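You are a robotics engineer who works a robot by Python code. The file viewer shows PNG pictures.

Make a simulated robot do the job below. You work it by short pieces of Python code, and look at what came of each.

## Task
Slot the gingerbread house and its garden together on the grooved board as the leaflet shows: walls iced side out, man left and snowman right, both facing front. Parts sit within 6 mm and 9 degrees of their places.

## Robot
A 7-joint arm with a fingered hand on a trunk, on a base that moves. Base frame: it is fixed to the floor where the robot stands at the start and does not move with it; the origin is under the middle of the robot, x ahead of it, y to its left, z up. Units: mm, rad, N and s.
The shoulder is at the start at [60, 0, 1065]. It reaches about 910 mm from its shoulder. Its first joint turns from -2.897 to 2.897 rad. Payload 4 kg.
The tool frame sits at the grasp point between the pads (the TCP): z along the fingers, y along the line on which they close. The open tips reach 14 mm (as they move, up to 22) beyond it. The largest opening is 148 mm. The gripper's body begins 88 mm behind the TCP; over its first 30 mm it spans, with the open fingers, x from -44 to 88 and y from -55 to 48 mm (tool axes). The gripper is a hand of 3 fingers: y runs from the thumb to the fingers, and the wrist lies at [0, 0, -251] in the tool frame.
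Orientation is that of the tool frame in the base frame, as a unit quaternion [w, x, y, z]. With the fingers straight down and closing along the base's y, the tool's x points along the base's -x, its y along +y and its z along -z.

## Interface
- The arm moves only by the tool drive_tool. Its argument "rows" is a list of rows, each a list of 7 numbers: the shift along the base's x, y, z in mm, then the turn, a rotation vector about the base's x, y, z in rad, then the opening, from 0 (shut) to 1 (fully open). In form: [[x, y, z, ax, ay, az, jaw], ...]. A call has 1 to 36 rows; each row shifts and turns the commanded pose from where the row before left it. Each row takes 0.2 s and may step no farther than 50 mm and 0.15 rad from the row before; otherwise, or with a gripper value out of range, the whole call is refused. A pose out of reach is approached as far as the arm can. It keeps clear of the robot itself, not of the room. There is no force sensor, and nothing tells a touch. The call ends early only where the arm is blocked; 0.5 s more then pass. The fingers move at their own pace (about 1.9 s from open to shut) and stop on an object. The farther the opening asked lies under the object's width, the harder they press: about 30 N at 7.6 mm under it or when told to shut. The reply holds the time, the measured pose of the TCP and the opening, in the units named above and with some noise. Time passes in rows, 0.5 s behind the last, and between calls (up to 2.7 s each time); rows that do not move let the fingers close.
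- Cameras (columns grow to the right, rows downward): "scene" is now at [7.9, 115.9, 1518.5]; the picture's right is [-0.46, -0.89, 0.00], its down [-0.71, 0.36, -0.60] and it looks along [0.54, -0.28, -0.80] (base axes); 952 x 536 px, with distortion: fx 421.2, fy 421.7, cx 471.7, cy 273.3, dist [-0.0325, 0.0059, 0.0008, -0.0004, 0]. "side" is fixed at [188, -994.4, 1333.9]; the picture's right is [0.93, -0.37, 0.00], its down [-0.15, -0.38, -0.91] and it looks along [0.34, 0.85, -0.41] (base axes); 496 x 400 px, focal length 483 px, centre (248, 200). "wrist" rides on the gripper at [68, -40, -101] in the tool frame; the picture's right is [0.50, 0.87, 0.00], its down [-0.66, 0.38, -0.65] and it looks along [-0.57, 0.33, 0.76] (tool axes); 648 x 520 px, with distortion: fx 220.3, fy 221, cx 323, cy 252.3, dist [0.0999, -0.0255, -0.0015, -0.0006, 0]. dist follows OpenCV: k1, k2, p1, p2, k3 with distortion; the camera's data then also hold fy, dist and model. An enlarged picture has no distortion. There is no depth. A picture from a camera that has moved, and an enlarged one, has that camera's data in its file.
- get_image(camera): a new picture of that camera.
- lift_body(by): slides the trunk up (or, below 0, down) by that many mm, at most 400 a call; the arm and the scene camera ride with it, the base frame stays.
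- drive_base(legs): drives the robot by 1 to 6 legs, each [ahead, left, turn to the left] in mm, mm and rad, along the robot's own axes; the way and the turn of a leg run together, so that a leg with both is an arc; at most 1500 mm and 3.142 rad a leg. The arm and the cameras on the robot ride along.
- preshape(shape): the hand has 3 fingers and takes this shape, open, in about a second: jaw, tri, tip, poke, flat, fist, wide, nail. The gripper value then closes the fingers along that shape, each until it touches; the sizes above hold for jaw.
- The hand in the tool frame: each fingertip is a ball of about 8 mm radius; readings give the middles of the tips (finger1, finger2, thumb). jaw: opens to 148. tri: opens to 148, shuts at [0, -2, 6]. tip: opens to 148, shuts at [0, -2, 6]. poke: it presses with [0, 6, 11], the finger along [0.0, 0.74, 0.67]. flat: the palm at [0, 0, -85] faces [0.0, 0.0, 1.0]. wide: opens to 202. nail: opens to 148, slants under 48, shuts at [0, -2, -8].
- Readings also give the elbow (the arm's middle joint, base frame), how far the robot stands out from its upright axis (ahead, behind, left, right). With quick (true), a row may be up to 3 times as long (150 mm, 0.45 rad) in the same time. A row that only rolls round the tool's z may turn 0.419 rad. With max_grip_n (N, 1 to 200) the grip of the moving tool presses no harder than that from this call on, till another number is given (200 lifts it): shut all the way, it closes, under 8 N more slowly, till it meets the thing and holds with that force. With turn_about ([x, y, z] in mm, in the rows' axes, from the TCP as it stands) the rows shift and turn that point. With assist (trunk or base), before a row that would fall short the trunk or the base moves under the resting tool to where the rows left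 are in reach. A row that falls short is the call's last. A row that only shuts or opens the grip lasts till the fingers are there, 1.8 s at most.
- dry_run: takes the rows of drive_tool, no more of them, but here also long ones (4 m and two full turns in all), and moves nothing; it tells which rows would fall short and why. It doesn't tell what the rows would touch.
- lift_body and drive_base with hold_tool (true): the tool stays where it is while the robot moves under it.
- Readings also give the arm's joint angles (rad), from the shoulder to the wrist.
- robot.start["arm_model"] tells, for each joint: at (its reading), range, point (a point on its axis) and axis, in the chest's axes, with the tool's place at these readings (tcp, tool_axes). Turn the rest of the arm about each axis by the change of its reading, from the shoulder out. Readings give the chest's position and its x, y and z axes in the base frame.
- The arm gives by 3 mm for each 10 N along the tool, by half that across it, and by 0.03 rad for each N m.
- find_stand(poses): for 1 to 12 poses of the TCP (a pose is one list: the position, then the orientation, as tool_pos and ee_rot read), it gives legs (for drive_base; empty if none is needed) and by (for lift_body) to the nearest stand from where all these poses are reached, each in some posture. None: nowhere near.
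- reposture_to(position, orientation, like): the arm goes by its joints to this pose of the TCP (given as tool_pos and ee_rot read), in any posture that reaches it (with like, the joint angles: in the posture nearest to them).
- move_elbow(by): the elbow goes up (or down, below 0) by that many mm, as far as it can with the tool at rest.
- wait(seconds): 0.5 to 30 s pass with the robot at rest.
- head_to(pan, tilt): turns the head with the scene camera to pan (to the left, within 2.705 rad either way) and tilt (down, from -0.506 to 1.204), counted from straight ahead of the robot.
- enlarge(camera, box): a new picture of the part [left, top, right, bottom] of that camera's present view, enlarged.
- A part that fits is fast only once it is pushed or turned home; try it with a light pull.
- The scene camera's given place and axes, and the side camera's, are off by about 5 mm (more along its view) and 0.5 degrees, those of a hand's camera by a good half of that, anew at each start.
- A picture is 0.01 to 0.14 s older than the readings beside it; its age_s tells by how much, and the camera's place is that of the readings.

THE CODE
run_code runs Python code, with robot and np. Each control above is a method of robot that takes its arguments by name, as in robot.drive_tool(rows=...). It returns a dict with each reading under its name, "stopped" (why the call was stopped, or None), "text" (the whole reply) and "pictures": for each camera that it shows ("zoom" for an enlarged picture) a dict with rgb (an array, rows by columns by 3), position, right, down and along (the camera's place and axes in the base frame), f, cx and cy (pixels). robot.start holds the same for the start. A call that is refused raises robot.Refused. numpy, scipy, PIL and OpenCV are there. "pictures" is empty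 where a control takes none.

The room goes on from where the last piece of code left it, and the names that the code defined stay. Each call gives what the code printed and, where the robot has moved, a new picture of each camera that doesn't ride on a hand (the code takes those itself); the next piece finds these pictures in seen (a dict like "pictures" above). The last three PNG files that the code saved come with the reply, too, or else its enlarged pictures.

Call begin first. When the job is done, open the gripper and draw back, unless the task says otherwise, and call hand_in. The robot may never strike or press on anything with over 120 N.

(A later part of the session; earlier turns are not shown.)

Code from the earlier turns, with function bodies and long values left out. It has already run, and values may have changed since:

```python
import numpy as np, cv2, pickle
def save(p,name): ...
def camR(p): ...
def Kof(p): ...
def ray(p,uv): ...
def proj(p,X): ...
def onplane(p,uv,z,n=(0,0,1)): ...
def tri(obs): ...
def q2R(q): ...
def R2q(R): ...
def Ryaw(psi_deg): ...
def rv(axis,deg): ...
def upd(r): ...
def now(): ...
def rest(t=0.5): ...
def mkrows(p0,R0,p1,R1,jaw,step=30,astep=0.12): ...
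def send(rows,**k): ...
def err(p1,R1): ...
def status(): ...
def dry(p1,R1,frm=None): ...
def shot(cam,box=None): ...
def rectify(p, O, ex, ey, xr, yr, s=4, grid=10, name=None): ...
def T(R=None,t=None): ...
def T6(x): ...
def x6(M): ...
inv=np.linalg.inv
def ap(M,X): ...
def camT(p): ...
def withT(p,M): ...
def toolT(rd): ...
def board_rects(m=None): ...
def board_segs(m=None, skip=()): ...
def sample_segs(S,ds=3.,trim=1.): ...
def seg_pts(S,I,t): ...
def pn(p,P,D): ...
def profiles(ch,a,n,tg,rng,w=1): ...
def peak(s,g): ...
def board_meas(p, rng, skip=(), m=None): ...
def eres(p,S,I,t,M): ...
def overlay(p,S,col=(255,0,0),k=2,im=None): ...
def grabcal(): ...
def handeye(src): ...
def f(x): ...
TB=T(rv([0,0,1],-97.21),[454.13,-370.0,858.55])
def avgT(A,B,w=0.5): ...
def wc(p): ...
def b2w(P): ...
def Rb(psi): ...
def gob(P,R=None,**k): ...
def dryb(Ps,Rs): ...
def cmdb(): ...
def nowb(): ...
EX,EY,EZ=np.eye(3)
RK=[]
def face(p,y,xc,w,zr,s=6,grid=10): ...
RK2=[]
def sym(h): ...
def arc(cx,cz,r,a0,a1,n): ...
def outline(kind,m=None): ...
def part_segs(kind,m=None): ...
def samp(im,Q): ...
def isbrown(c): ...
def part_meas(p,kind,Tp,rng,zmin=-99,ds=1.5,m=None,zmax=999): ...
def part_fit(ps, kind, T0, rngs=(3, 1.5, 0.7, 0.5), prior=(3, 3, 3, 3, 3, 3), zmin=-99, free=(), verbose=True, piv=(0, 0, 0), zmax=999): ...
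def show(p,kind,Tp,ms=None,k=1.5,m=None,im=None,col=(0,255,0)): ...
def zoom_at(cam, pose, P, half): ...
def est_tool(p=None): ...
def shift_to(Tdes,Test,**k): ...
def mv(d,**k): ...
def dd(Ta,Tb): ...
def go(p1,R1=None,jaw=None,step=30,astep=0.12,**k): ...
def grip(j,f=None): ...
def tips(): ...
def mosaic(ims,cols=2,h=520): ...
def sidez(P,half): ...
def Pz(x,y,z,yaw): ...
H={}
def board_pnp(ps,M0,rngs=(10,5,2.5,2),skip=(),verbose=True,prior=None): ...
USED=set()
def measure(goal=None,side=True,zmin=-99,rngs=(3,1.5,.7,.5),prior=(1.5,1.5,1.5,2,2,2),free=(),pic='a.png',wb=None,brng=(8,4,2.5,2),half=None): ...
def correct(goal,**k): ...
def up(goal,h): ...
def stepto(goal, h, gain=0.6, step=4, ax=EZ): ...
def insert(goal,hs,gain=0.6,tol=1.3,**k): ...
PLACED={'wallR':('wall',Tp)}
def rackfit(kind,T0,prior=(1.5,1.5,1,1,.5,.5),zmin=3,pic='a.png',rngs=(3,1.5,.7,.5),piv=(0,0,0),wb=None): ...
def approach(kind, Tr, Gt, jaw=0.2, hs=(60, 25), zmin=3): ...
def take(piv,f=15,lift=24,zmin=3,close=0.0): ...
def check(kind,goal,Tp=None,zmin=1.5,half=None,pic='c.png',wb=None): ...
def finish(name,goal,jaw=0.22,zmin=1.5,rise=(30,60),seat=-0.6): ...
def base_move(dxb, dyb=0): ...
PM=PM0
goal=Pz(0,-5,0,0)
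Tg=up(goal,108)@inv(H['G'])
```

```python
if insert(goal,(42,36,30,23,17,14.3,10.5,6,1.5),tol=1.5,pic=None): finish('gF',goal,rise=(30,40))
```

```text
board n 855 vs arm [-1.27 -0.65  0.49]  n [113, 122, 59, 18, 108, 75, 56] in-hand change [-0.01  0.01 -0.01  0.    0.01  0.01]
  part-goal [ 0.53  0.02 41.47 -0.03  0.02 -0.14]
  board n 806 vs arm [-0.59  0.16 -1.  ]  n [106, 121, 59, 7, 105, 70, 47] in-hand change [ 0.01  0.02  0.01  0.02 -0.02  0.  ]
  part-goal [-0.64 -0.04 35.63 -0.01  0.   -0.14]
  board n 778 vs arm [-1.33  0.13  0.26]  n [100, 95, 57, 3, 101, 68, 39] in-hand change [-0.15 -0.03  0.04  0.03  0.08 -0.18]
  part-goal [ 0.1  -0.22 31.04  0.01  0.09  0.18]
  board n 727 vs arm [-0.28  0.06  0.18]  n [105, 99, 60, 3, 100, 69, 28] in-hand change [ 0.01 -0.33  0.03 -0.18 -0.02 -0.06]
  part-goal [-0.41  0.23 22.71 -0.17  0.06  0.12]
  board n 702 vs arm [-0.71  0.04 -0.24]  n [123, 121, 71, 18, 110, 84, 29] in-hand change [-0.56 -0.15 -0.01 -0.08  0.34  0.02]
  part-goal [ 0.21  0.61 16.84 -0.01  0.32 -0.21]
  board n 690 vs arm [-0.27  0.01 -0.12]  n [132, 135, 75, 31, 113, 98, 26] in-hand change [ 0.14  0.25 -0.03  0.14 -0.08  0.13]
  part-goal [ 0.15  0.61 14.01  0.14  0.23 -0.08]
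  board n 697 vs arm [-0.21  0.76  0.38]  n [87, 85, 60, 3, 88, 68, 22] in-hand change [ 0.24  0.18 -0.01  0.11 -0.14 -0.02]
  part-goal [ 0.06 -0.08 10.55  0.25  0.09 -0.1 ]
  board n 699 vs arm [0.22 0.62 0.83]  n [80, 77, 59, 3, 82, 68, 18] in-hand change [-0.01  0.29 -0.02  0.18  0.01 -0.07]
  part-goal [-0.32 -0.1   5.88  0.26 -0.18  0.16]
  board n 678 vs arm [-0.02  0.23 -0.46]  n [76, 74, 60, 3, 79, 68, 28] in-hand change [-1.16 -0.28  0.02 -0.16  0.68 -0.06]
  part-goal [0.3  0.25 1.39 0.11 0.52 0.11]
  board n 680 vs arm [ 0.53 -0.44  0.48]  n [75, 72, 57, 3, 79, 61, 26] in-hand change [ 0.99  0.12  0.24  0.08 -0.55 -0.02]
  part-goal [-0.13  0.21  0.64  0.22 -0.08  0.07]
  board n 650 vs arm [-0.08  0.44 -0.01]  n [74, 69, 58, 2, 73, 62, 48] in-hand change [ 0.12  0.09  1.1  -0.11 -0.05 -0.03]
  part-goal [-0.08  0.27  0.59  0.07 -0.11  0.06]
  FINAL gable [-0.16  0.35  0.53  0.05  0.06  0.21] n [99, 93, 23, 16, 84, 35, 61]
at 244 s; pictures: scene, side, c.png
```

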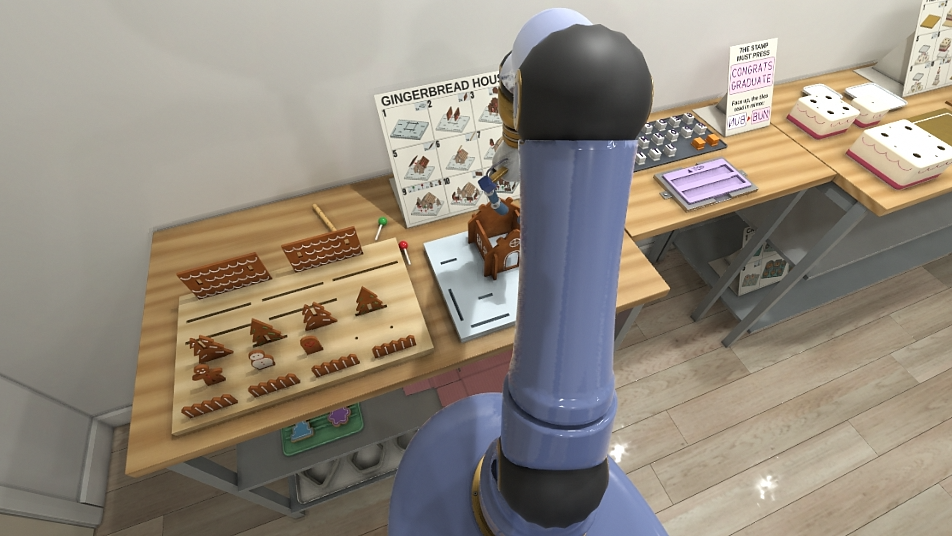

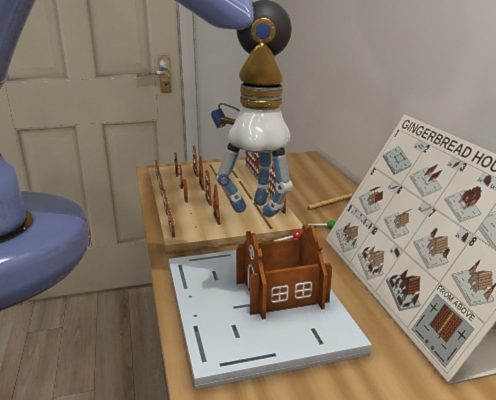

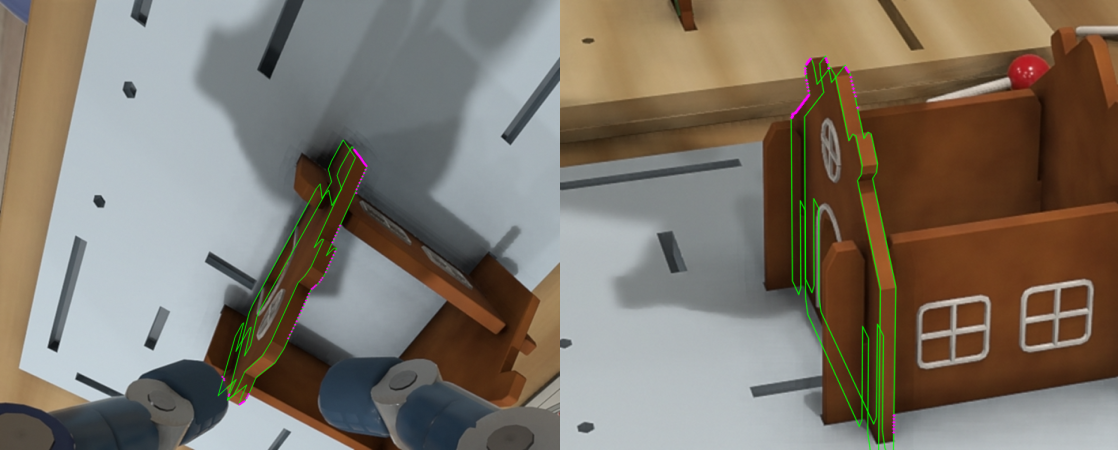

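```python
lib14=r'''
from matplotlib.path import Path as _MP
'''
lib14=r'''
def hand_spheres(j):
    rt=8+74*j; out=[]; tag=[]
    pip=np.interp(rt,[8,13.7,21.7,26,45,82],[43,47.5,53.5,56.5,66,75]); dip=np.interp(rt,[8,13.7,21.7,26,45,82],[21,26,33.5,38,57,82])
    pz=np.interp(rt,[8,26,45,82],[-38,-40,-43,-50]); dz=np.interp(rt,[8,26,45,82],[-12,-13,-14,-17])
    for nm,u in(('f1',(0.866,0.5)),('f2',(-0.866,0.5)),('th',(0,-1))):
        P=[np.array([u[0]*r,u[1]*r,z]) for r,z in((38,-88),(pip,pz),(dip,dz),(rt,6))]
        for a,b,r0,r1,n,l in((P[0],P[1],10.5,11,7,'prox'),(P[1],P[2],10.5,10,5,'mid'),(P[2],P[3],10.5,8.3,6,'tip')):
            for t in np.linspace(0,1,n): out.append(np.r_[a+(b-a)*t,r0+(r1-r0)*t]); tag.append(nm+l)
        out.append([u[0]*30,u[1]*30,-106,20]); tag.append('palm')
    for z,r in((-122,40),(-145,36),(-170,38),(-200,45),(-225,45),(-251,52)): out.append([0,0,z,r]); tag.append('wrist')
    out.append([76,-44,-110,19]); tag.append('cam'); out.append([52,-30,-112,10]); tag.append('cam')
    return np.array(out,float),tag
def poly_sd(poly,Q):
    a=poly; b=np.roll(poly,-1,0); d=b-a; w=Q[:,None]-a[None]; t=np.clip((w*d).sum(2)/(d*d).sum(1),0,1)
    dist=np.linalg.norm(w-t[...,None]*d,axis=2).min(1)
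    c=((a[None,:,1]>Q[:,None,1])!=(b[None,:,1]>Q[:,None,1]))&(Q[:,None,0]<d[None,:,0]*(Q[:,None,1]-a[None,:,1])/(d[None,:,1]+1e-12)+a[None,:,0])
    return np.where(c.sum(1)%2==1,-dist,dist)
def part_sd(kind,Tp,P):
    Q=ap(inv(Tp),P); d2=poly_sd(outline(kind)[0],Q[:,[0,2]]); dy=abs(Q[:,1])-3
    return np.hypot(np.maximum(d2,0),np.maximum(dy,0))+np.minimum(np.maximum(d2,dy),0)
def box_sd(lo,hi,P):
    c=(np.array(lo)+hi)/2; q=abs(P-c)-(np.array(hi)-lo)/2; return np.linalg.norm(np.maximum(q,0),axis=1)+np.minimum(q.max(1),0)
def caps_sd(a,b,r,P):
    a=np.array(a,float);b=np.array(b,float); t=np.clip((P-a)@(b-a)/((b-a)@(b-a)+1e-9),0,1); return np.linalg.norm(P-a-t[:,None]*(b-a),axis=1)-r
ZT=-18.
def clear(Tt,j,skip=(),k=3,extra={}):
    S,tag=hand_spheres(j); P=ap(Tt,S[:,:3]); D={}
    for n,(kind,Tp) in {**RACK,**PLACED,**extra}.items():
        if n not in skip and kind in PM: D[n]=part_sd(kind,Tp,P)
    for n,c in CAPS.items():
        if n not in skip: D[n]=np.min([caps_sd(*x,P) for x in c],0)
    D['board']=box_sd([-160,-130,-18],[160,130,0],P); D['rack']=box_sd([-685,-130,-18],[-215,170,0],P); D['table']=box_sd([-775,-165,-50],[260,440,ZT],P)
    D['leaflet']=box_sd([-180,0,0],[260,3,300],ap(inv(T(rv(EX,-28),[0,212,ZT])),P))
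    R=sorted([(float(round((d-S[:,3]).min(),1)),n,tag[int((d-S[:,3]).argmin())]) for n,d in D.items() if n not in skip])
    return R[:k]
def tiltG(th,x,z,y=3.0,flip=False):
    # tool in the part frame: tips' middle at (x,z); hand leaning by th toward the part's +x
    R=rv(EY,th)@Ryaw(270 if flip else 90); return T(R,np.array([x,-y if flip else y,z])-6*R[:,2])
'''
open('lib14.py','w').write(lib14); exec(lib14)
RACK={'roof1':('roof',Pz(-370,150,0,0)),'roof2':('roof',Pz(-569.5,150,0,0)),'A1':('treeA',Pz(-610,-6,0,0)),'A2':('treeA',Pz(-410,-6,0,0)),'B1':('treeB',Pz(-510,-6,-12,0)),'B2':('treeB',Pz(-310,-6,-12,0)),
'man':('man',Pz(-610,-58,0,0)),'snow':('snow',Pz(-520,-58,0,0)),'doorr':('door',Pz(-430,-58,0,0)),'f1':('fence',Pz(-615,-110,0,0)),'f2':('fence',Pz(-505,-110,0,0)),'f3':('fence',Pz(-395,-110,0,0)),'f4':('fence',Pz(-285,-110,0,0))}
CAPS={}
for k in PM: PM[k]['t']=5.6
goal=Pz(22,-29,0,-90)
for th in (45,55,65):
  for x,z in((3,38),(6,38)):
    Gt=tiltG(th,x,z)
    print(th,x,z,'pick',clear(RACK['doorr'][1]@Gt,0.18,skip=['doorr'],k=2),'\n    place',clear(goal@Gt,0.05,k=2),clear(goal@Gt,0.14,k=3))
print(ap(inv(TB),[[692.41,-221.58,840],[640.7,-645.7,840],[823.6,-234.4,1105]]))
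```

```text
45 3 38 pick [(15.5, 'A2', 'f2mid'), (16.6, 'rack', 'f2tip')] 
    place [(-2.0, 'wallR', 'f1tip'), (9.0, 'gF', 'f1tip')] [(-6.2, 'wallR', 'f1tip'), (4.9, 'gF', 'f1tip'), (18.5, 'board', 'f2tip')]
45 6 38 pick [(16.5, 'A2', 'f2mid'), (16.6, 'rack', 'f2tip')] 
    place [(0.6, 'wallR', 'f1tip'), (12.0, 'gF', 'f1tip')] [(-3.9, 'wallR', 'f1tip'), (7.9, 'gF', 'f1tip'), (18.5, 'board', 'f2tip')]
55 3 38 pick [(12.2, 'B2', 'palm'), (14.6, 'rack', 'f2tip')] 
    place [(1.5, 'wallR', 'f1tip'), (10.3, 'gF', 'f1tip')] [(-2.8, 'wallR', 'f1tip'), (7.0, 'gF', 'f1tip'), (16.6, 'board', 'f2tip')]
55 6 38 pick [(11.6, 'B2', 'palm'), (14.6, 'rack', 'f2tip')] 
    place [(3.8, 'wallR', 'f1tip'), (13.3, 'gF', 'f1tip')] [(-0.7, 'wallR', 'f1tip'), (10.0, 'gF', 'f1tip'), (16.6, 'board', 'f2tip')]
65 3 38 pick [(4.5, 'rack', 'f2prox'), (7.1, 'B2', 'wrist')] 
    place [(3.4, 'wallR', 'f1tip'), (9.7, 'board', 'f2prox')] [(-0.6, 'wallR', 'f1tip'), (6.1, 'board', 'f2prox'), (9.4, 'gF', 'f1tip')]
65 6 38 pick [(4.5, 'rack', 'f2prox'), (7.1, 'B2', 'wrist')] 
    place [(5.3, 'wallR', 'f1tip'), (9.7, 'board', 'f2prox')] [(1.1, 'wallR', 'f1tip'), (6.1, 'board', 'f2prox'), (12.4, 'gF', 'f1tip')]
[[-177.15  217.77  -18.55]
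 [ 250.1   219.7   -18.55]
 [-180.9   349.53  246.45]]
at 244 s; pictures: none, as the robot has not moved
```

```python
goal=Pz(22,-29,0,90)
for th in (-35,-40,-45,-55):
  for x,z in((-2,38),(-5,38)):
    Gt=tiltG(th,x,z)
    print(th,x,z,'pick',clear(RACK['doorr'][1]@Gt,0.18,skip=['doorr'],k=2),'\n    place',clear(goal@Gt,0.05,k=1),clear(goal@Gt,0.16,k=3))
ps=RK2[1]; save(mosaic([face(RK[0][1],-58,-430,30,(-10,70),s=7),ps[0]],h=450),'a.png')
```

```text
-35 -2 38 pick [(8.4, 'B1', 'f1prox'), (15.7, 'A2', 'f2mid')] 
    place [(4.5, 'wallR', 'thtip')] [(0.3, 'wallR', 'thtip'), (1.0, 'gF', 'f2tip'), (19.8, 'board', 'f1tip')]
-35 -5 38 pick [(8.4, 'B1', 'f1prox'), (16.0, 'A2', 'f2mid')] 
    place [(7.0, 'wallR', 'thtip')] [(3.1, 'wallR', 'thtip'), (4.0, 'gF', 'f2tip'), (19.8, 'board', 'f1tip')]
-40 -2 38 pick [(8.4, 'B1', 'f1prox'), (14.7, 'snow', 'f1prox')] 
    place [(4.8, 'wallR', 'thtip')] [(0.3, 'wallR', 'thtip'), (1.9, 'gF', 'f2tip'), (18.7, 'board', 'f1tip')]
-40 -5 38 pick [(8.4, 'B1', 'f1prox'), (14.0, 'snow', 'f1prox')] 
    place [(7.2, 'wallR', 'thtip')] [(3.1, 'wallR', 'thtip'), (4.9, 'gF', 'f2tip'), (18.7, 'board', 'f1tip')]
-45 -2 38 pick [(8.4, 'B1', 'f1prox'), (12.6, 'snow', 'f1prox')] 
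    place [(5.0, 'wallR', 'thtip')] [(0.3, 'wallR', 'thtip'), (2.9, 'gF', 'f2tip'), (17.6, 'board', 'f1tip')]
-45 -5 38 pick [(8.4, 'B1', 'f1prox'), (12.3, 'snow', 'f1prox')] 
    place [(7.4, 'wallR', 'thtip')] [(3.1, 'wallR', 'thtip'), (5.9, 'gF', 'f2tip'), (17.6, 'board', 'f1tip')]
-55 -2 38 pick [(1.7, 'f1', 'cam'), (8.4, 'B1', 'f1prox')] 
    place [(5.3, 'wallR', 'thtip')] [(0.3, 'wallR', 'thtip'), (5.2, 'gF', 'f2tip'), (15.6, 'board', 'f1tip')]
-55 -5 38 pick [(0.1, 'f1', 'cam'), (8.4, 'B1', 'f1prox')] 
    place [(7.5, 'wallR', 'thtip')] [(3.1, 'wallR', 'thtip'), (8.2, 'gF', 'f2tip'), (15.6, 'board', 'f1tip')]
at 244 s; pictures: a.png
```

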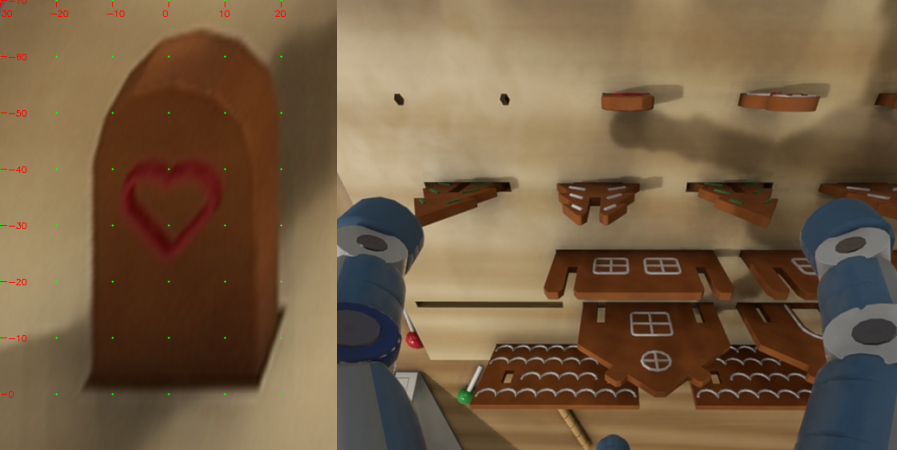

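```python
allp=[g[i] for g in RK+RK2 for i in (1,2,3)]
PM['door'].update(w=14.85);PM['snow'].update(w=14.85);PM['man'].update(w=14.85);PM['fence'].update(w=39.85)
for n,fr in [('doorr',('h0',)),('snow',('z0','r0','z1','r1')),('man',('z1','r1','za','ra','xa')),('f2',('h','h0')),('f3',('h','h0')),('A1',('w0','w1','w2','z1','z2','h','s','sb')),('A2',('w0','w1','w2','z1','z2','h','s','sb')),('B1',('w0','w1','w2','z1','z2','h','s','st')),('B2',('w0','w1','w2','z1','z2','h','s','st'))]:
    kind,T0=RACK[n]
    Tp,m,ms=part_fit(allp,kind,T0,zmin=3 if kind!='treeB' else 15,free=fr,prior=(1,.3,0.01,.1,0.1,0.1),verbose=False); print(n,dd(Tp,T0)[:3],{k:round(float(m[k]),1) for k in fr})
Gt=tiltG(-42,-5.5,37); des=RACK['doorr'][1]@Gt; pl=goal@Gt
print([clear(up(des,h),0.18,skip=['doorr'],k=1) for h in (0,10,25,40,60,90)])
print([clear(up(pl,h),0.05,k=1) for h in (0,10,25,40,60,90)])
print(dryb([[-200,-40,200],des[:3,3]+[0,0,130],des[:3,3],des[:3,3]+[0,0,130],[-200,-90,170],pl[:3,3]+[0,-40,100],pl[:3,3]],[Ryaw(90),des[:3,:3],des[:3,:3],des[:3,:3],rv(EZ,45)@des[:3,:3],pl[:3,:3],pl[:3,:3]]))
```

```text
doorr [0.52 0.4  0.  ] {'h0': 38.2}
snow [ 0.47  0.64 -0.  ] {'z0': 19.0, 'r0': 18.9, 'z1': 45.2, 'r1': 12.9}
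man [ 0.39  0.74 -0.  ] {'z1': 53.0, 'r1': 11.5, 'za': 32.8, 'ra': 6.3, 'xa': 18.8}
f2 [0.57 0.26 0.  ] {'h': 35.1, 'h0': 27.0}
f3 [0.87 0.41 0.  ] {'h': 34.4, 'h0': 26.5}
A1 [ 0.36  0.97 -0.  ] {'w0': 31.0, 'w1': 26.4, 'w2': 20.7, 'z1': 27.2, 'z2': 53.2, 'h': 77.2, 's': 3.9, 'sb': 37.8}
A2 [0.14 0.25 0.  ] {'w0': 31.5, 'w1': 26.5, 'w2': 21.1, 'z1': 28.7, 'z2': 54.0, 'h': 78.9, 's': 3.8, 'sb': 39.3}
B1 [ 0.41  0.59 -0.  ] {'w0': 31.1, 'w1': 26.3, 'w2': 21.2, 'z1': 27.3, 'z2': 53.2, 'h': 95.2, 's': 4.0, 'st': 39.3}
B2 [ 0.01  0.82 -0.  ] {'w0': 31.0, 'w1': 26.3, 'w2': 20.5, 'z1': 27.2, 'z2': 53.1, 'h': 94.2, 's': 3.8, 'st': 39.2}
[[(8.4, 'B1', 'f1prox')], [(8.4, 'B1', 'f1prox')], [(8.4, 'B1', 'f1prox')], [(9.9, 'B1', 'f1prox')], [(17.2, 'B1', 'f1prox')], [(41.7, 'B1', 'f1prox')]]
[[(7.7, 'wallR', 'thtip')], [(7.7, 'wallR', 'thtip')], [(7.7, 'wallR', 'thtip')], [(10.7, 'wallR', 'thtip')], [(11.0, 'gF', 'f2tip')], [(17.9, 'gF', 'f2tip')]]
would fall short: row 9, 10, 11 (row 9: joint 4 at its end (1 is at the shoulder); short by 86.0 mm and 0.314 rad; another posture of the arm reaches the last pose; with assist the robot looks for a place from which the rows are in reach)
fingertips at the last pose, as now bent (base frame): [[405.0, -371.0, 878.0], [435.0, -375.0, 906.0], [416.0, -409.0, 892.0]]
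at 244 s; pictures: scene, side
```

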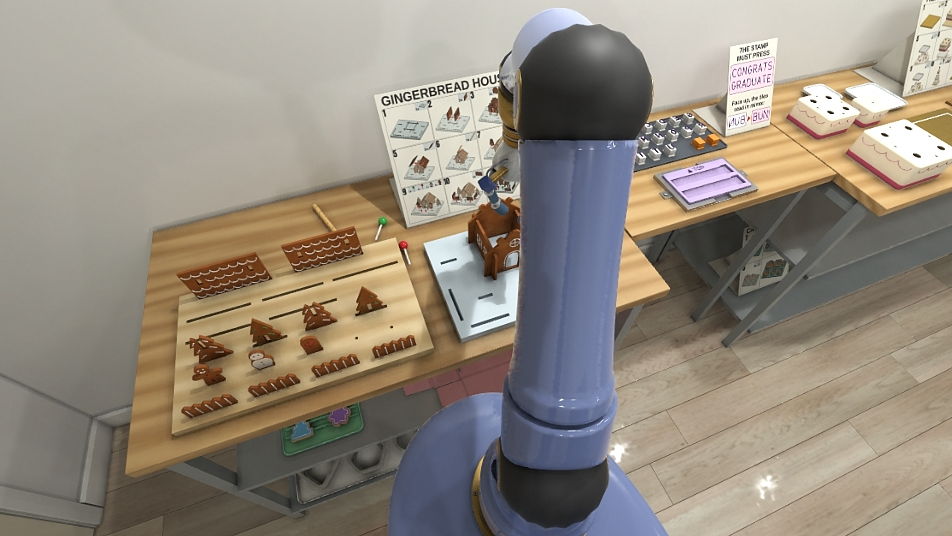

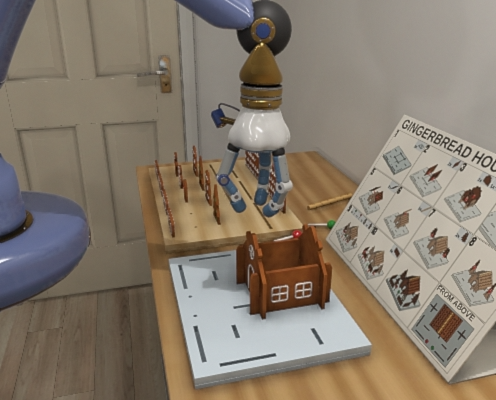

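```python
PM['door'].update(h0=38.2); PM['snow'].update(z0=19,r0=18.9,z1=45.2,r1=12.9); PM['man'].update(z1=53,r1=11.7,za=32.8,ra=6.3,xa=18.8); PM['fence'].update(h=35,h0=27)
PM['treeA'].update(w0=31.1,w1=26.4,w2=20.8,z1=27.6,z2=53.5,h=77.8,s=3.85,sb=38.3,tw=17.85); PM['treeB'].update(w0=31.1,w1=26.4,w2=20.8,z1=27.3,z2=53.2,h=94.5,s=3.85,st=39.3)
gob([-150,-10,200],Ryaw(90)); base_move(-150)
Rm=rv(EZ,45)@des[:3,:3]
t=dryb([des[:3,3]+[0,0,130],des[:3,3],des[:3,3]+[0,0,140],[-260,40,190],[-100,-10,190],pl[:3,3]+[0,-30,100],pl[:3,3]],[des[:3,:3],des[:3,:3],des[:3,:3],Rm,pl[:3,:3],pl[:3,:3],pl[:3,:3]]); print(t)
if t.startswith('every'):
    gob(des[:3,3]+[0,0,130],des[:3,:3],jaw=0.18)
    RB=([180,100,470,340],[250,150,400,280],[200,60,400,230])
    approach('door',RACK['doorr'][1],Gt,jaw=0.18,hs=(70,35)); status()
```

```text
base [-15.1, -152.1, 0.003] -> [1.3, -2.2, 0.0] tool moved [-150.89    0.77    0.3 ] None
every row is in reach
fingertips at the last pose, as now bent (base frame): [[404.0, -372.0, 879.0], [434.0, -377.0, 908.0], [415.0, -410.0, 893.0]]
  rackfit n [70, 59, 70] part [ 0.89  0.82  0.88 -0.11  0.13  0.15]
  above [-1.36 -0.19 35.39  0.16  0.09  0.15]
  rackfit n [52, 56, 38] part [ 0.65  0.24  0.96 -0.14  0.08  0.23]
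  at [ 0.71  0.5  -1.08  0.08 -0.03 -0.38]
  rackfit n [54, 54, 39] part [ 0.33  0.4   0.33  0.04 -0.01  0.18]
  at [-1.24 -0.23  0.52 -0.31  0.1   0.16]
pos [454.3, 73.7, 900.6] q [0.234, 0.699, 0.619, -0.27] w 25.4 tips [[17.9, 10.7, 6.0], [-17.4, 10.6, 6.2], [-0.5, -21.1, 6.6]] 
  J [-0.478, 0.819, 0.066, 1.742, -0.66, 1.183, 1.098] elbow [303.8, 125.0, 1336.9] chest [1.7, -0.2, 1133.7] base [1.3, -2.2, 0.0] t 255.6
at 256 s; pictures: scene, side, a.png
```

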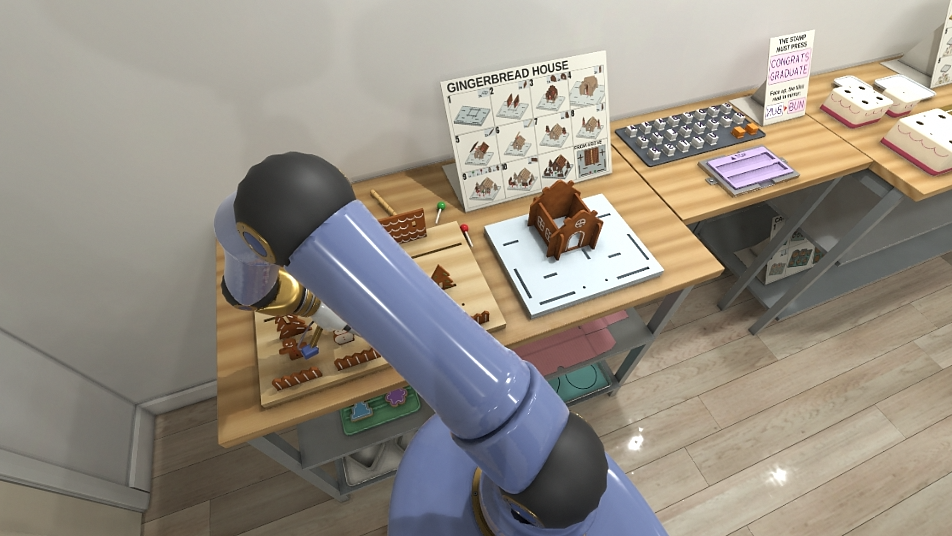

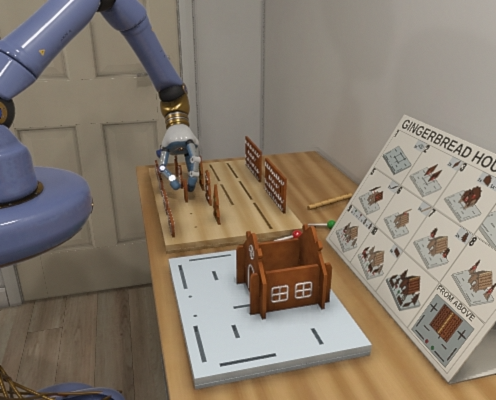

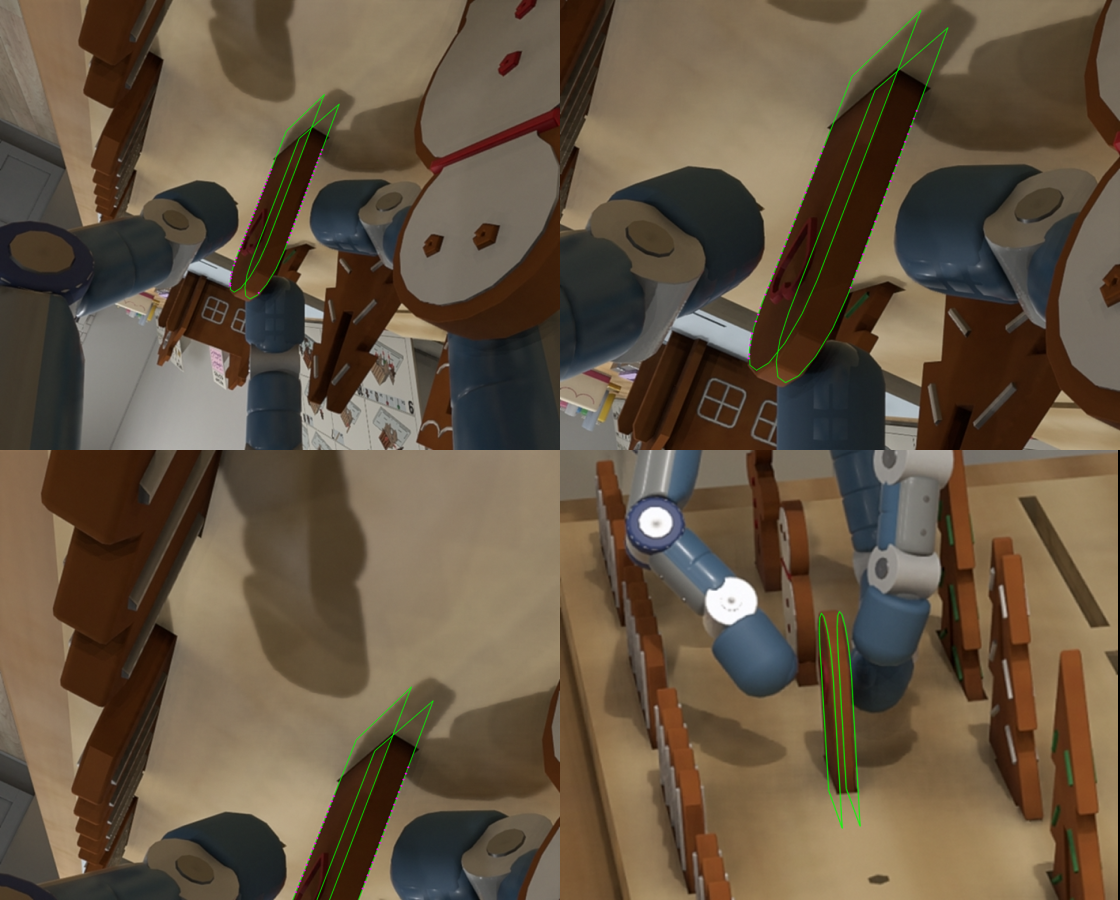

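```python
mv([1.8,0,-0.3]); rest(); Tp,Tt=rackfit('door',RACK['doorr'][1],pic=None); print(dd(Tt,Tp@Gt))
take((-5,0,37),lift=20); print('G vs plan',x6(H['G']@Gt)); del RACK['doorr']
```

```text
rackfit n [57, 58, 40] part [ 0.69  0.11  0.24 -0.06  0.03  0.3 ]
[ 0.91 -0.7   0.91 -0.31  0.09 -0.13]
w 14.8 [[6.6, 4.8, 1.9], [-5.3, 3.8, 1.8], [-0.2, -12.2, 3.6]]
  rackfit n [37, 36, 27] part [ 0.44 -0.18  1.09  2.24  0.45  0.61]
w 14.8 [[7.0, 4.7, 3.4], [-6.5, 3.5, 2.2], [-0.9, -13.1, 4.5]]
  rackfit n [71, 70, 64] part [-0.38 -1.65  0.17 -0.98 -0.22  0.42]
G vs plan [ 0.25 -2.21 -0.8  -1.95  0.15  0.19]
at 262 s; pictures: scene, side, a.png
```

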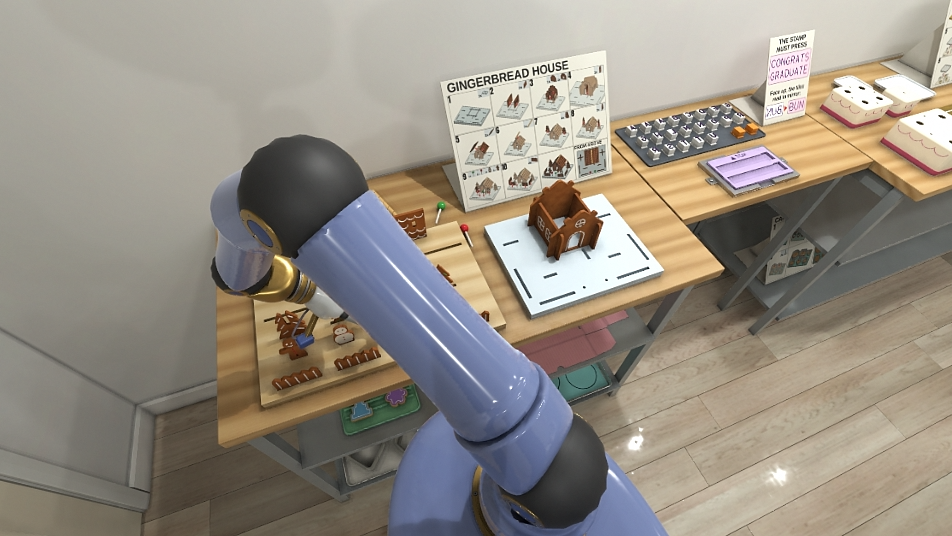

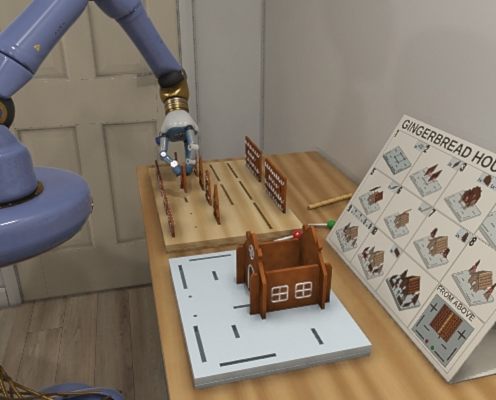

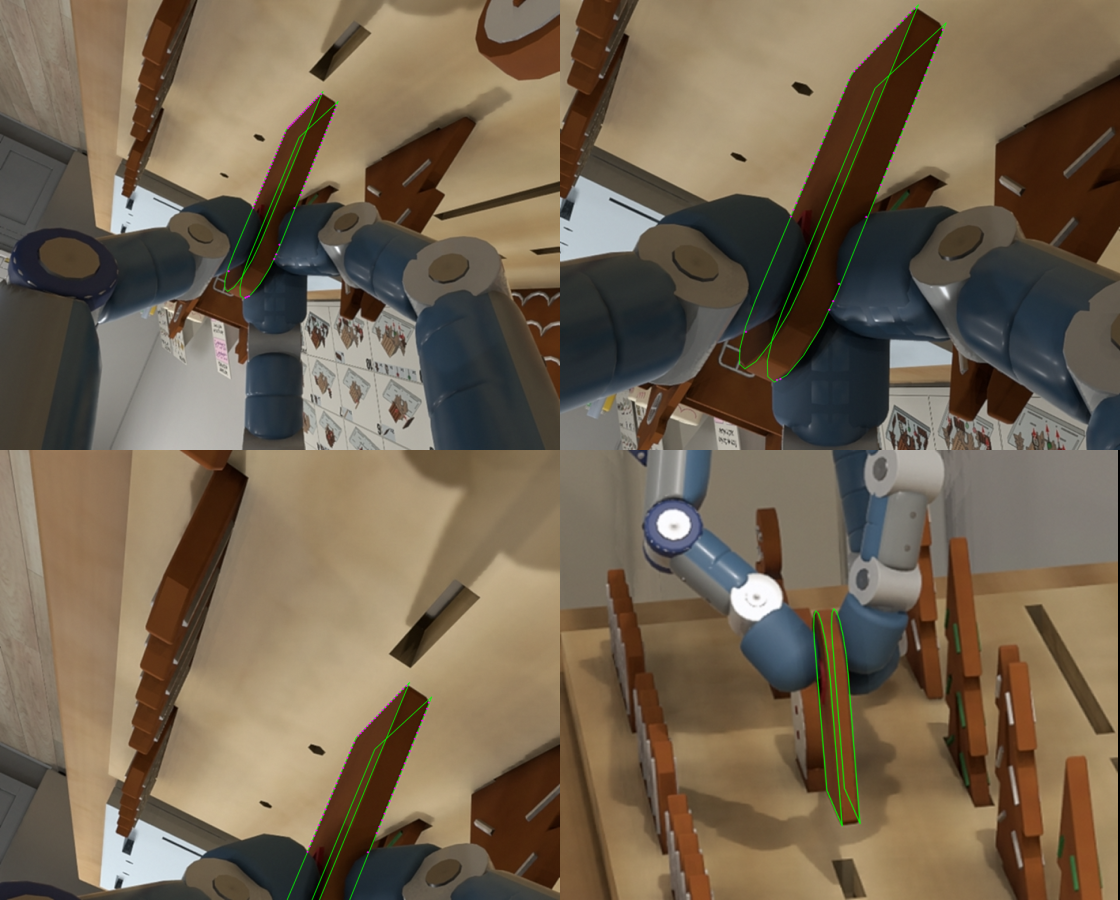

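```python
goal=Pz(22,-29,0,90); pl=goal@inv(H['G'])
mv([0,0,110]); gob([-260,40,190],Rm); gob([-100,-20,190],pl[:3,:3]); gob(pl[:3,3]+[0,-30,110],pl[:3,:3]); gob(pl[:3,3]+[0,-14,36],step=15); rest(); status()
WB=([180,100,470,340],[250,150,400,280],[200,60,400,230],[20,0,330,250],[320,0,630,250],[160,0,480,160])
measure(goal,brng=(12,6,3,2),free=('w','h0'),prior=(1,1,1,1.5,1.5,1.5),half=45)
print(clear(goal@inv(H['G']),0.05),clear(goal@inv(H['G']),0.16))
```

```text
pos [397.4, -382.5, 933.9] q [0.361, 0.066, 0.93, -0.037] w 14.0 tips [[6.7, 4.1, 1.7], [-5.1, 4.0, 1.9], [-0.7, -12.8, 3.8]] 
  J [0.339, 0.88, -0.969, 2.101, -1.271, -1.18, -0.764] elbow [306.6, -123.7, 1331.0] chest [1.7, -0.4, 1134.2] base [1.3, -2.2, 0.0] t 271.8
  board n 717 vs arm [-0.58 -0.68 -0.56]door n [44, 44, 34, 2, 36, 33, 69] med 0.02 pose [ 22.71 -46.66  33.82   1.3    1.05  91.53] d [ 0.1   0.65 -0.54  1.09  0.22  1.61] sd [0.16 0.09 0.13 0.12 0.27 0.32] {'w': 14.81, 'h0': 38.4}
  n [44, 44, 34, 2, 36, 33, 69] in-hand change [-0.05  1.5  -0.55  1.09  0.22  1.61]
  part-goal [  0.71 -17.66  33.82   0.16   1.49   1.53]
[(8.5, 'wallR', 'thtip'), (10.0, 'gF', 'f2tip'), (21.6, 'board', 'f1tip')] [(4.2, 'wallR', 'thtip'), (4.6, 'gF', 'f2tip'), (16.6, 'board', 'f1tip')]
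at 272 s; pictures: scene, side, a.png
```

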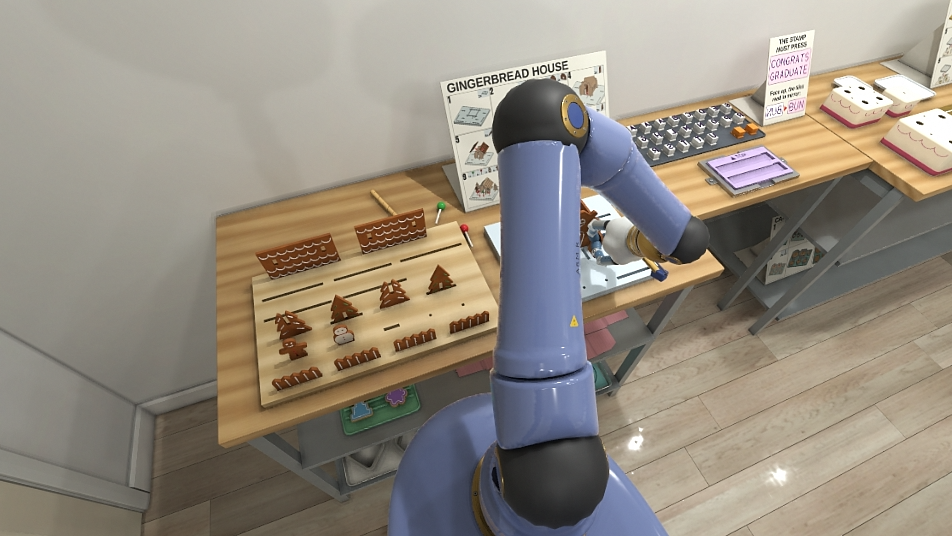

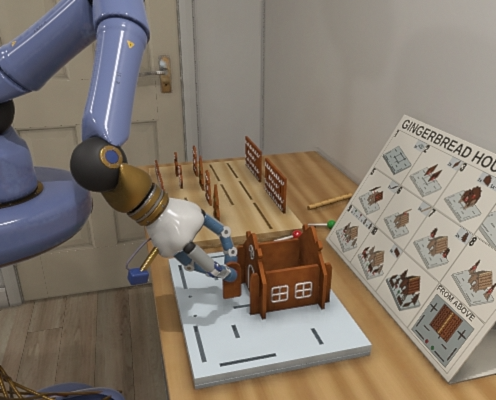

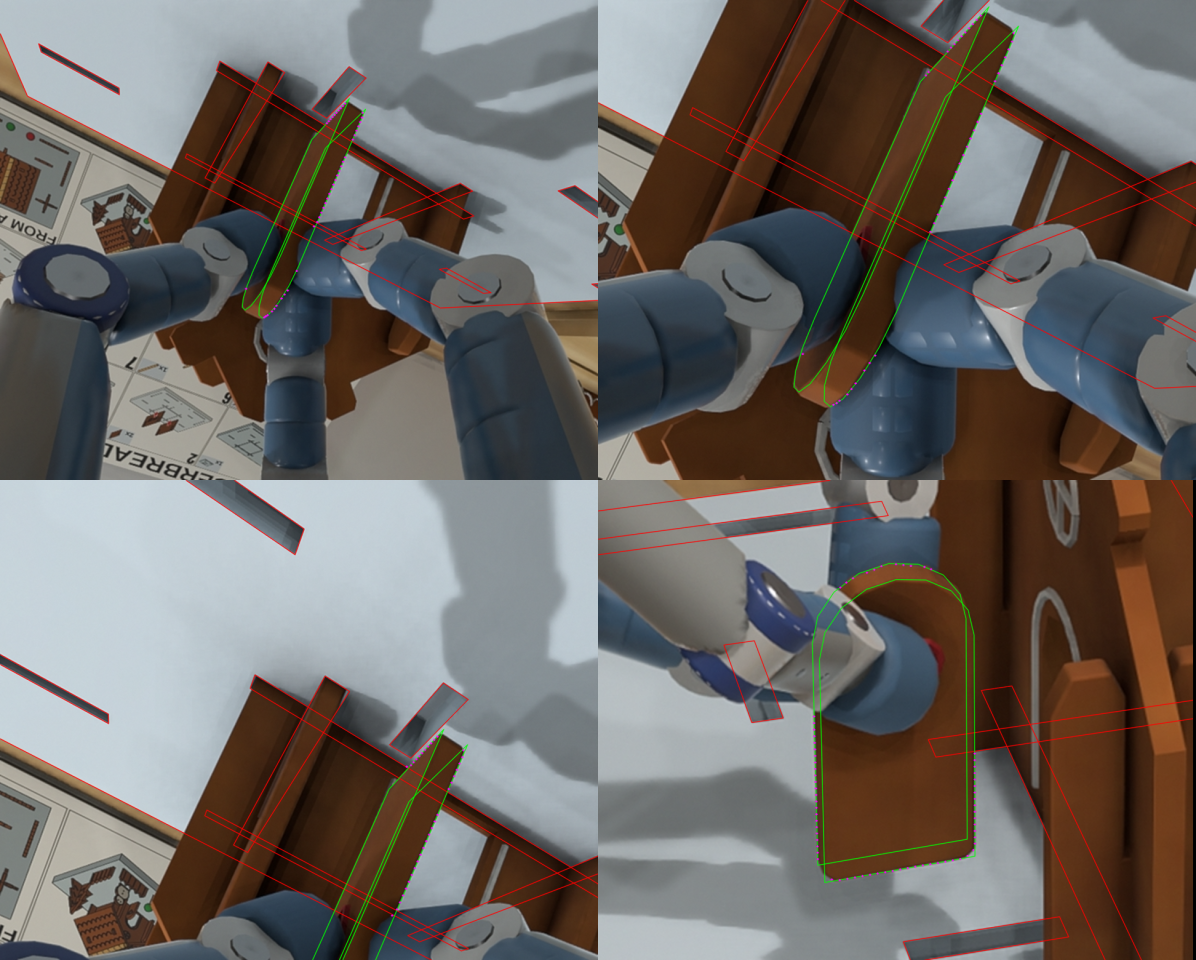

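```python
kw=dict(prior=(.5,.5,.5,.7,.7,.7),half=45,rngs=(1.5,.7,.5))
correct(T(None,[0,-5,22])@goal,step=5); measure(goal,pic=None,**kw)
for h in (17,14.5):
    stepto(goal,h,gain=0.9 if h>16 else 0.6); measure(goal,**kw)
```

```text
board n 464 vs arm [-0.01 -0.67 -0.57]  n [47, 45, 37, 3, 38, 37, 52] in-hand change [ 0.06  0.05 -0.06 -0.06  0.12  0.19]
  part-goal [-1.16 -2.59 21.74 -0.1   0.24  0.56]
  board n 447 vs arm [ 1.03 -0.91 -1.21]  n [44, 37, 27, 2, 29, 35, 51] in-hand change [-0.01 -0.   -0.08 -0.02  0.07 -0.01]
  part-goal [ 0.11 -0.83 16.01 -0.17  0.22  0.06]
  board n 443 vs arm [-0.36 -1.53 -0.74]  n [39, 38, 30, 1, 27, 26, 51] in-hand change [-0.04 -0.01  0.02 -0.01  0.    0.01]
  part-goal [ 0.66 -0.57 14.85  0.11 -0.42  0.08]
at 276 s; pictures: scene, side, a.png
```

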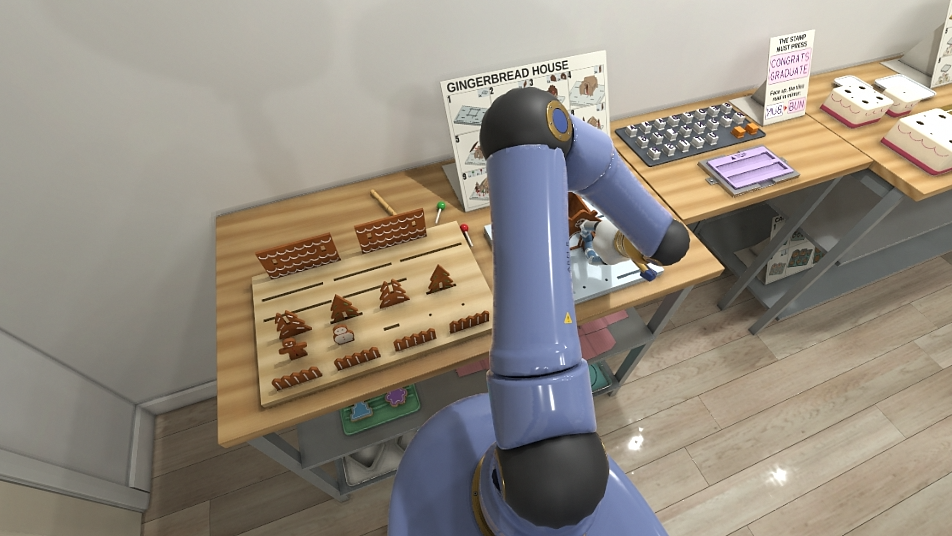

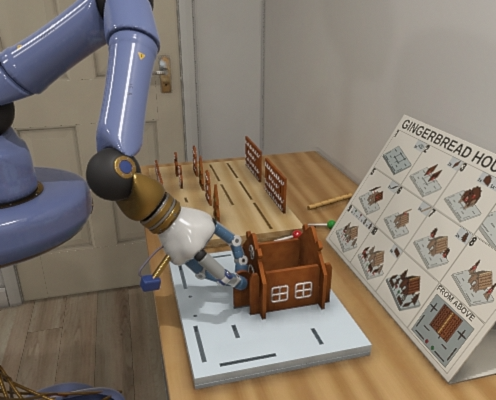

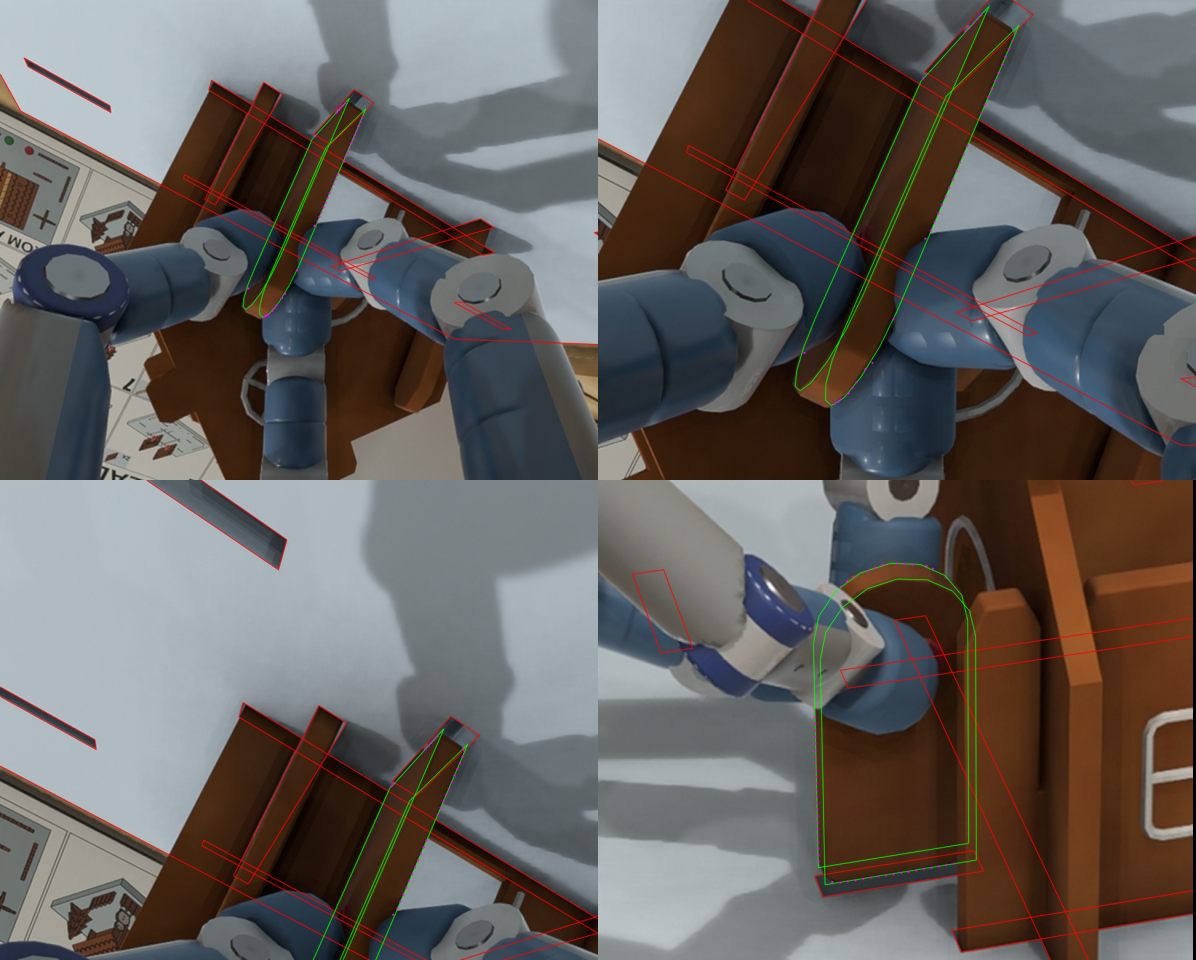

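```python
ok=insert(goal,(10.5,6,1.5),**kw); print(ok)
if ok: stepto(goal,-0.3); measure(goal,zmin=1.5,**kw); print(clear(H['Tt'],0.16))
```

```text
board n 430 vs arm [-0.47 -1.2  -0.69]  n [31, 29, 22, 3, 23, 22, 32] in-hand change [-0.01  0.11  0.14  0.1  -0.1   0.39]
  part-goal [-0.32 -0.39 10.7  -0.01  0.14  0.06]
  board n 429 vs arm [ 0.39 -0.97 -0.39]  n [28, 27, 19, 3, 20, 19, 30] in-hand change [ 0.05  0.07 -0.1   0.01  0.01  0.2 ]
  part-goal [ 0.08  0.77  6.13 -0.    0.16  0.27]
  board n 420 vs arm [ 0.51 -1.22 -0.45]  n [26, 24, 16, 1, 17, 16, 27] in-hand change [-0.33 -0.41  0.14 -0.51  0.2   0.16]
  part-goal [-0.57  0.87  1.28 -0.22 -0.37  0.45]
True
  board n 429 vs arm [ 0.37 -0.12  0.35]  n [24, 25, 15, 2, 16, 15, 25] in-hand change [ 0.48  0.    0.19 -0.07 -0.31 -0.16]
  part-goal [-0.37  0.35  0.36  0.2  -0.52 -0.22]
[(4.3, 'gF', 'f2tip'), (4.6, 'wallR', 'thtip'), (16.7, 'board', 'f1tip')]
at 281 s; pictures: scene, side, a.png
```

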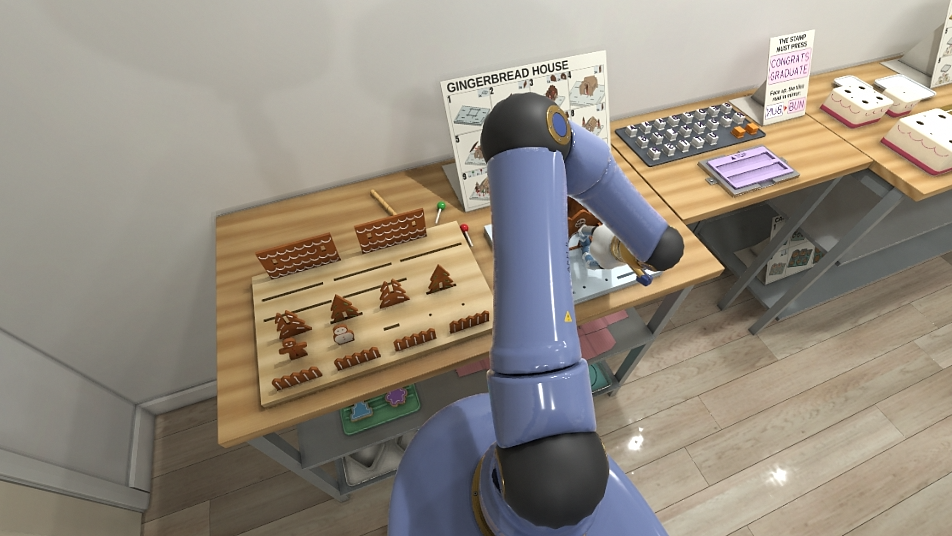

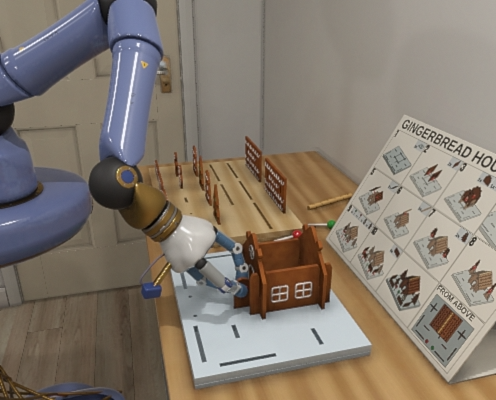

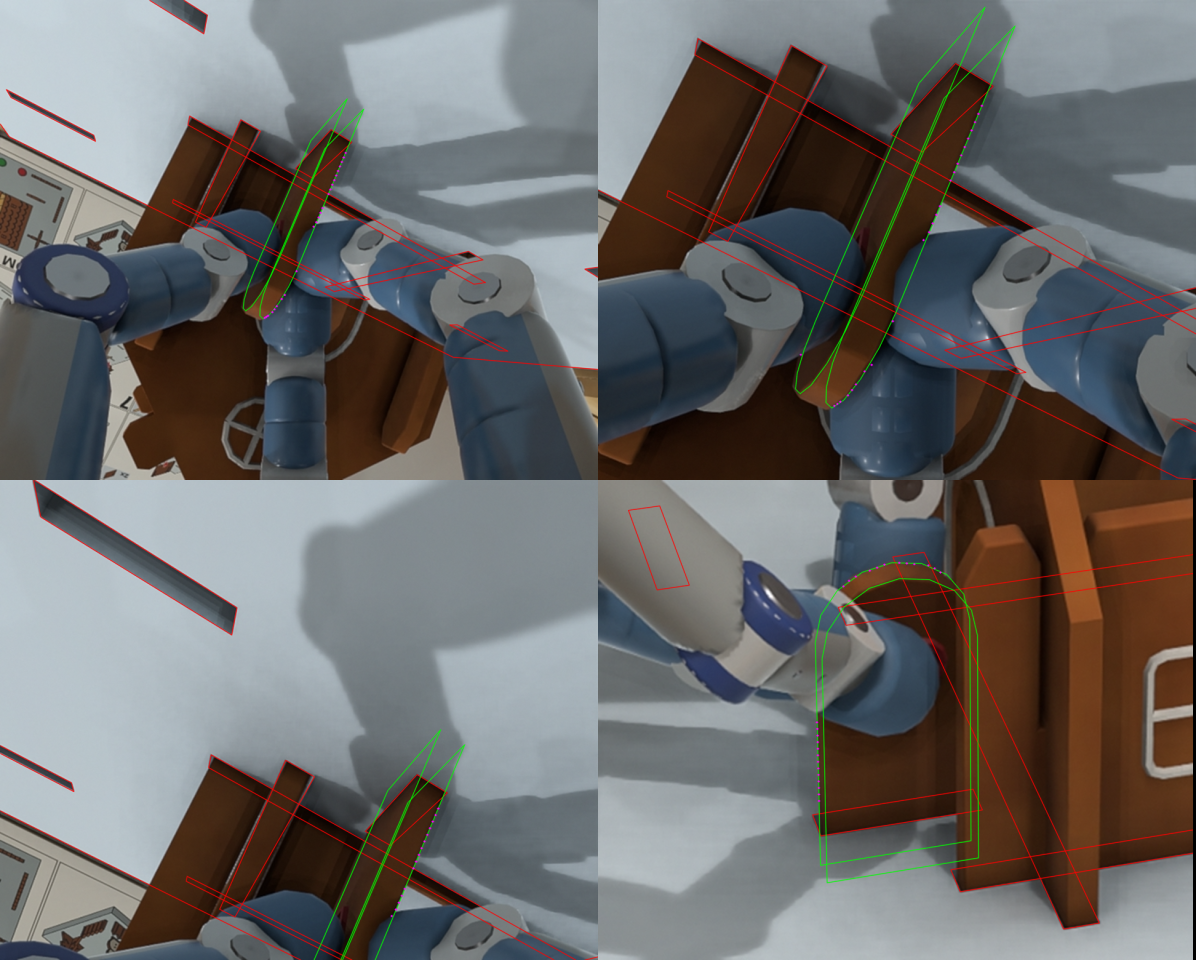

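```python
grip(0.165); rest(); tips()
ax=H['Tt'][:3,2]
mv(-ax*36+[0,0,0],step=6); mv([0,0,50]); rest(); USED.add('door')
PLACED['door']=('door',check('door',goal,half=45))
```

```text
w 23.8 [[16.2, 9.8, 5.9], [-17.4, 9.7, 6.1], [0.0, -19.7, 6.4]]
  FINAL door [-0.38  0.45  0.27 -0.04  0.01 -0.27] n [30, 9, 32, 0, 32, 32, 31]
at 286 s; pictures: scene, side, c.png
```

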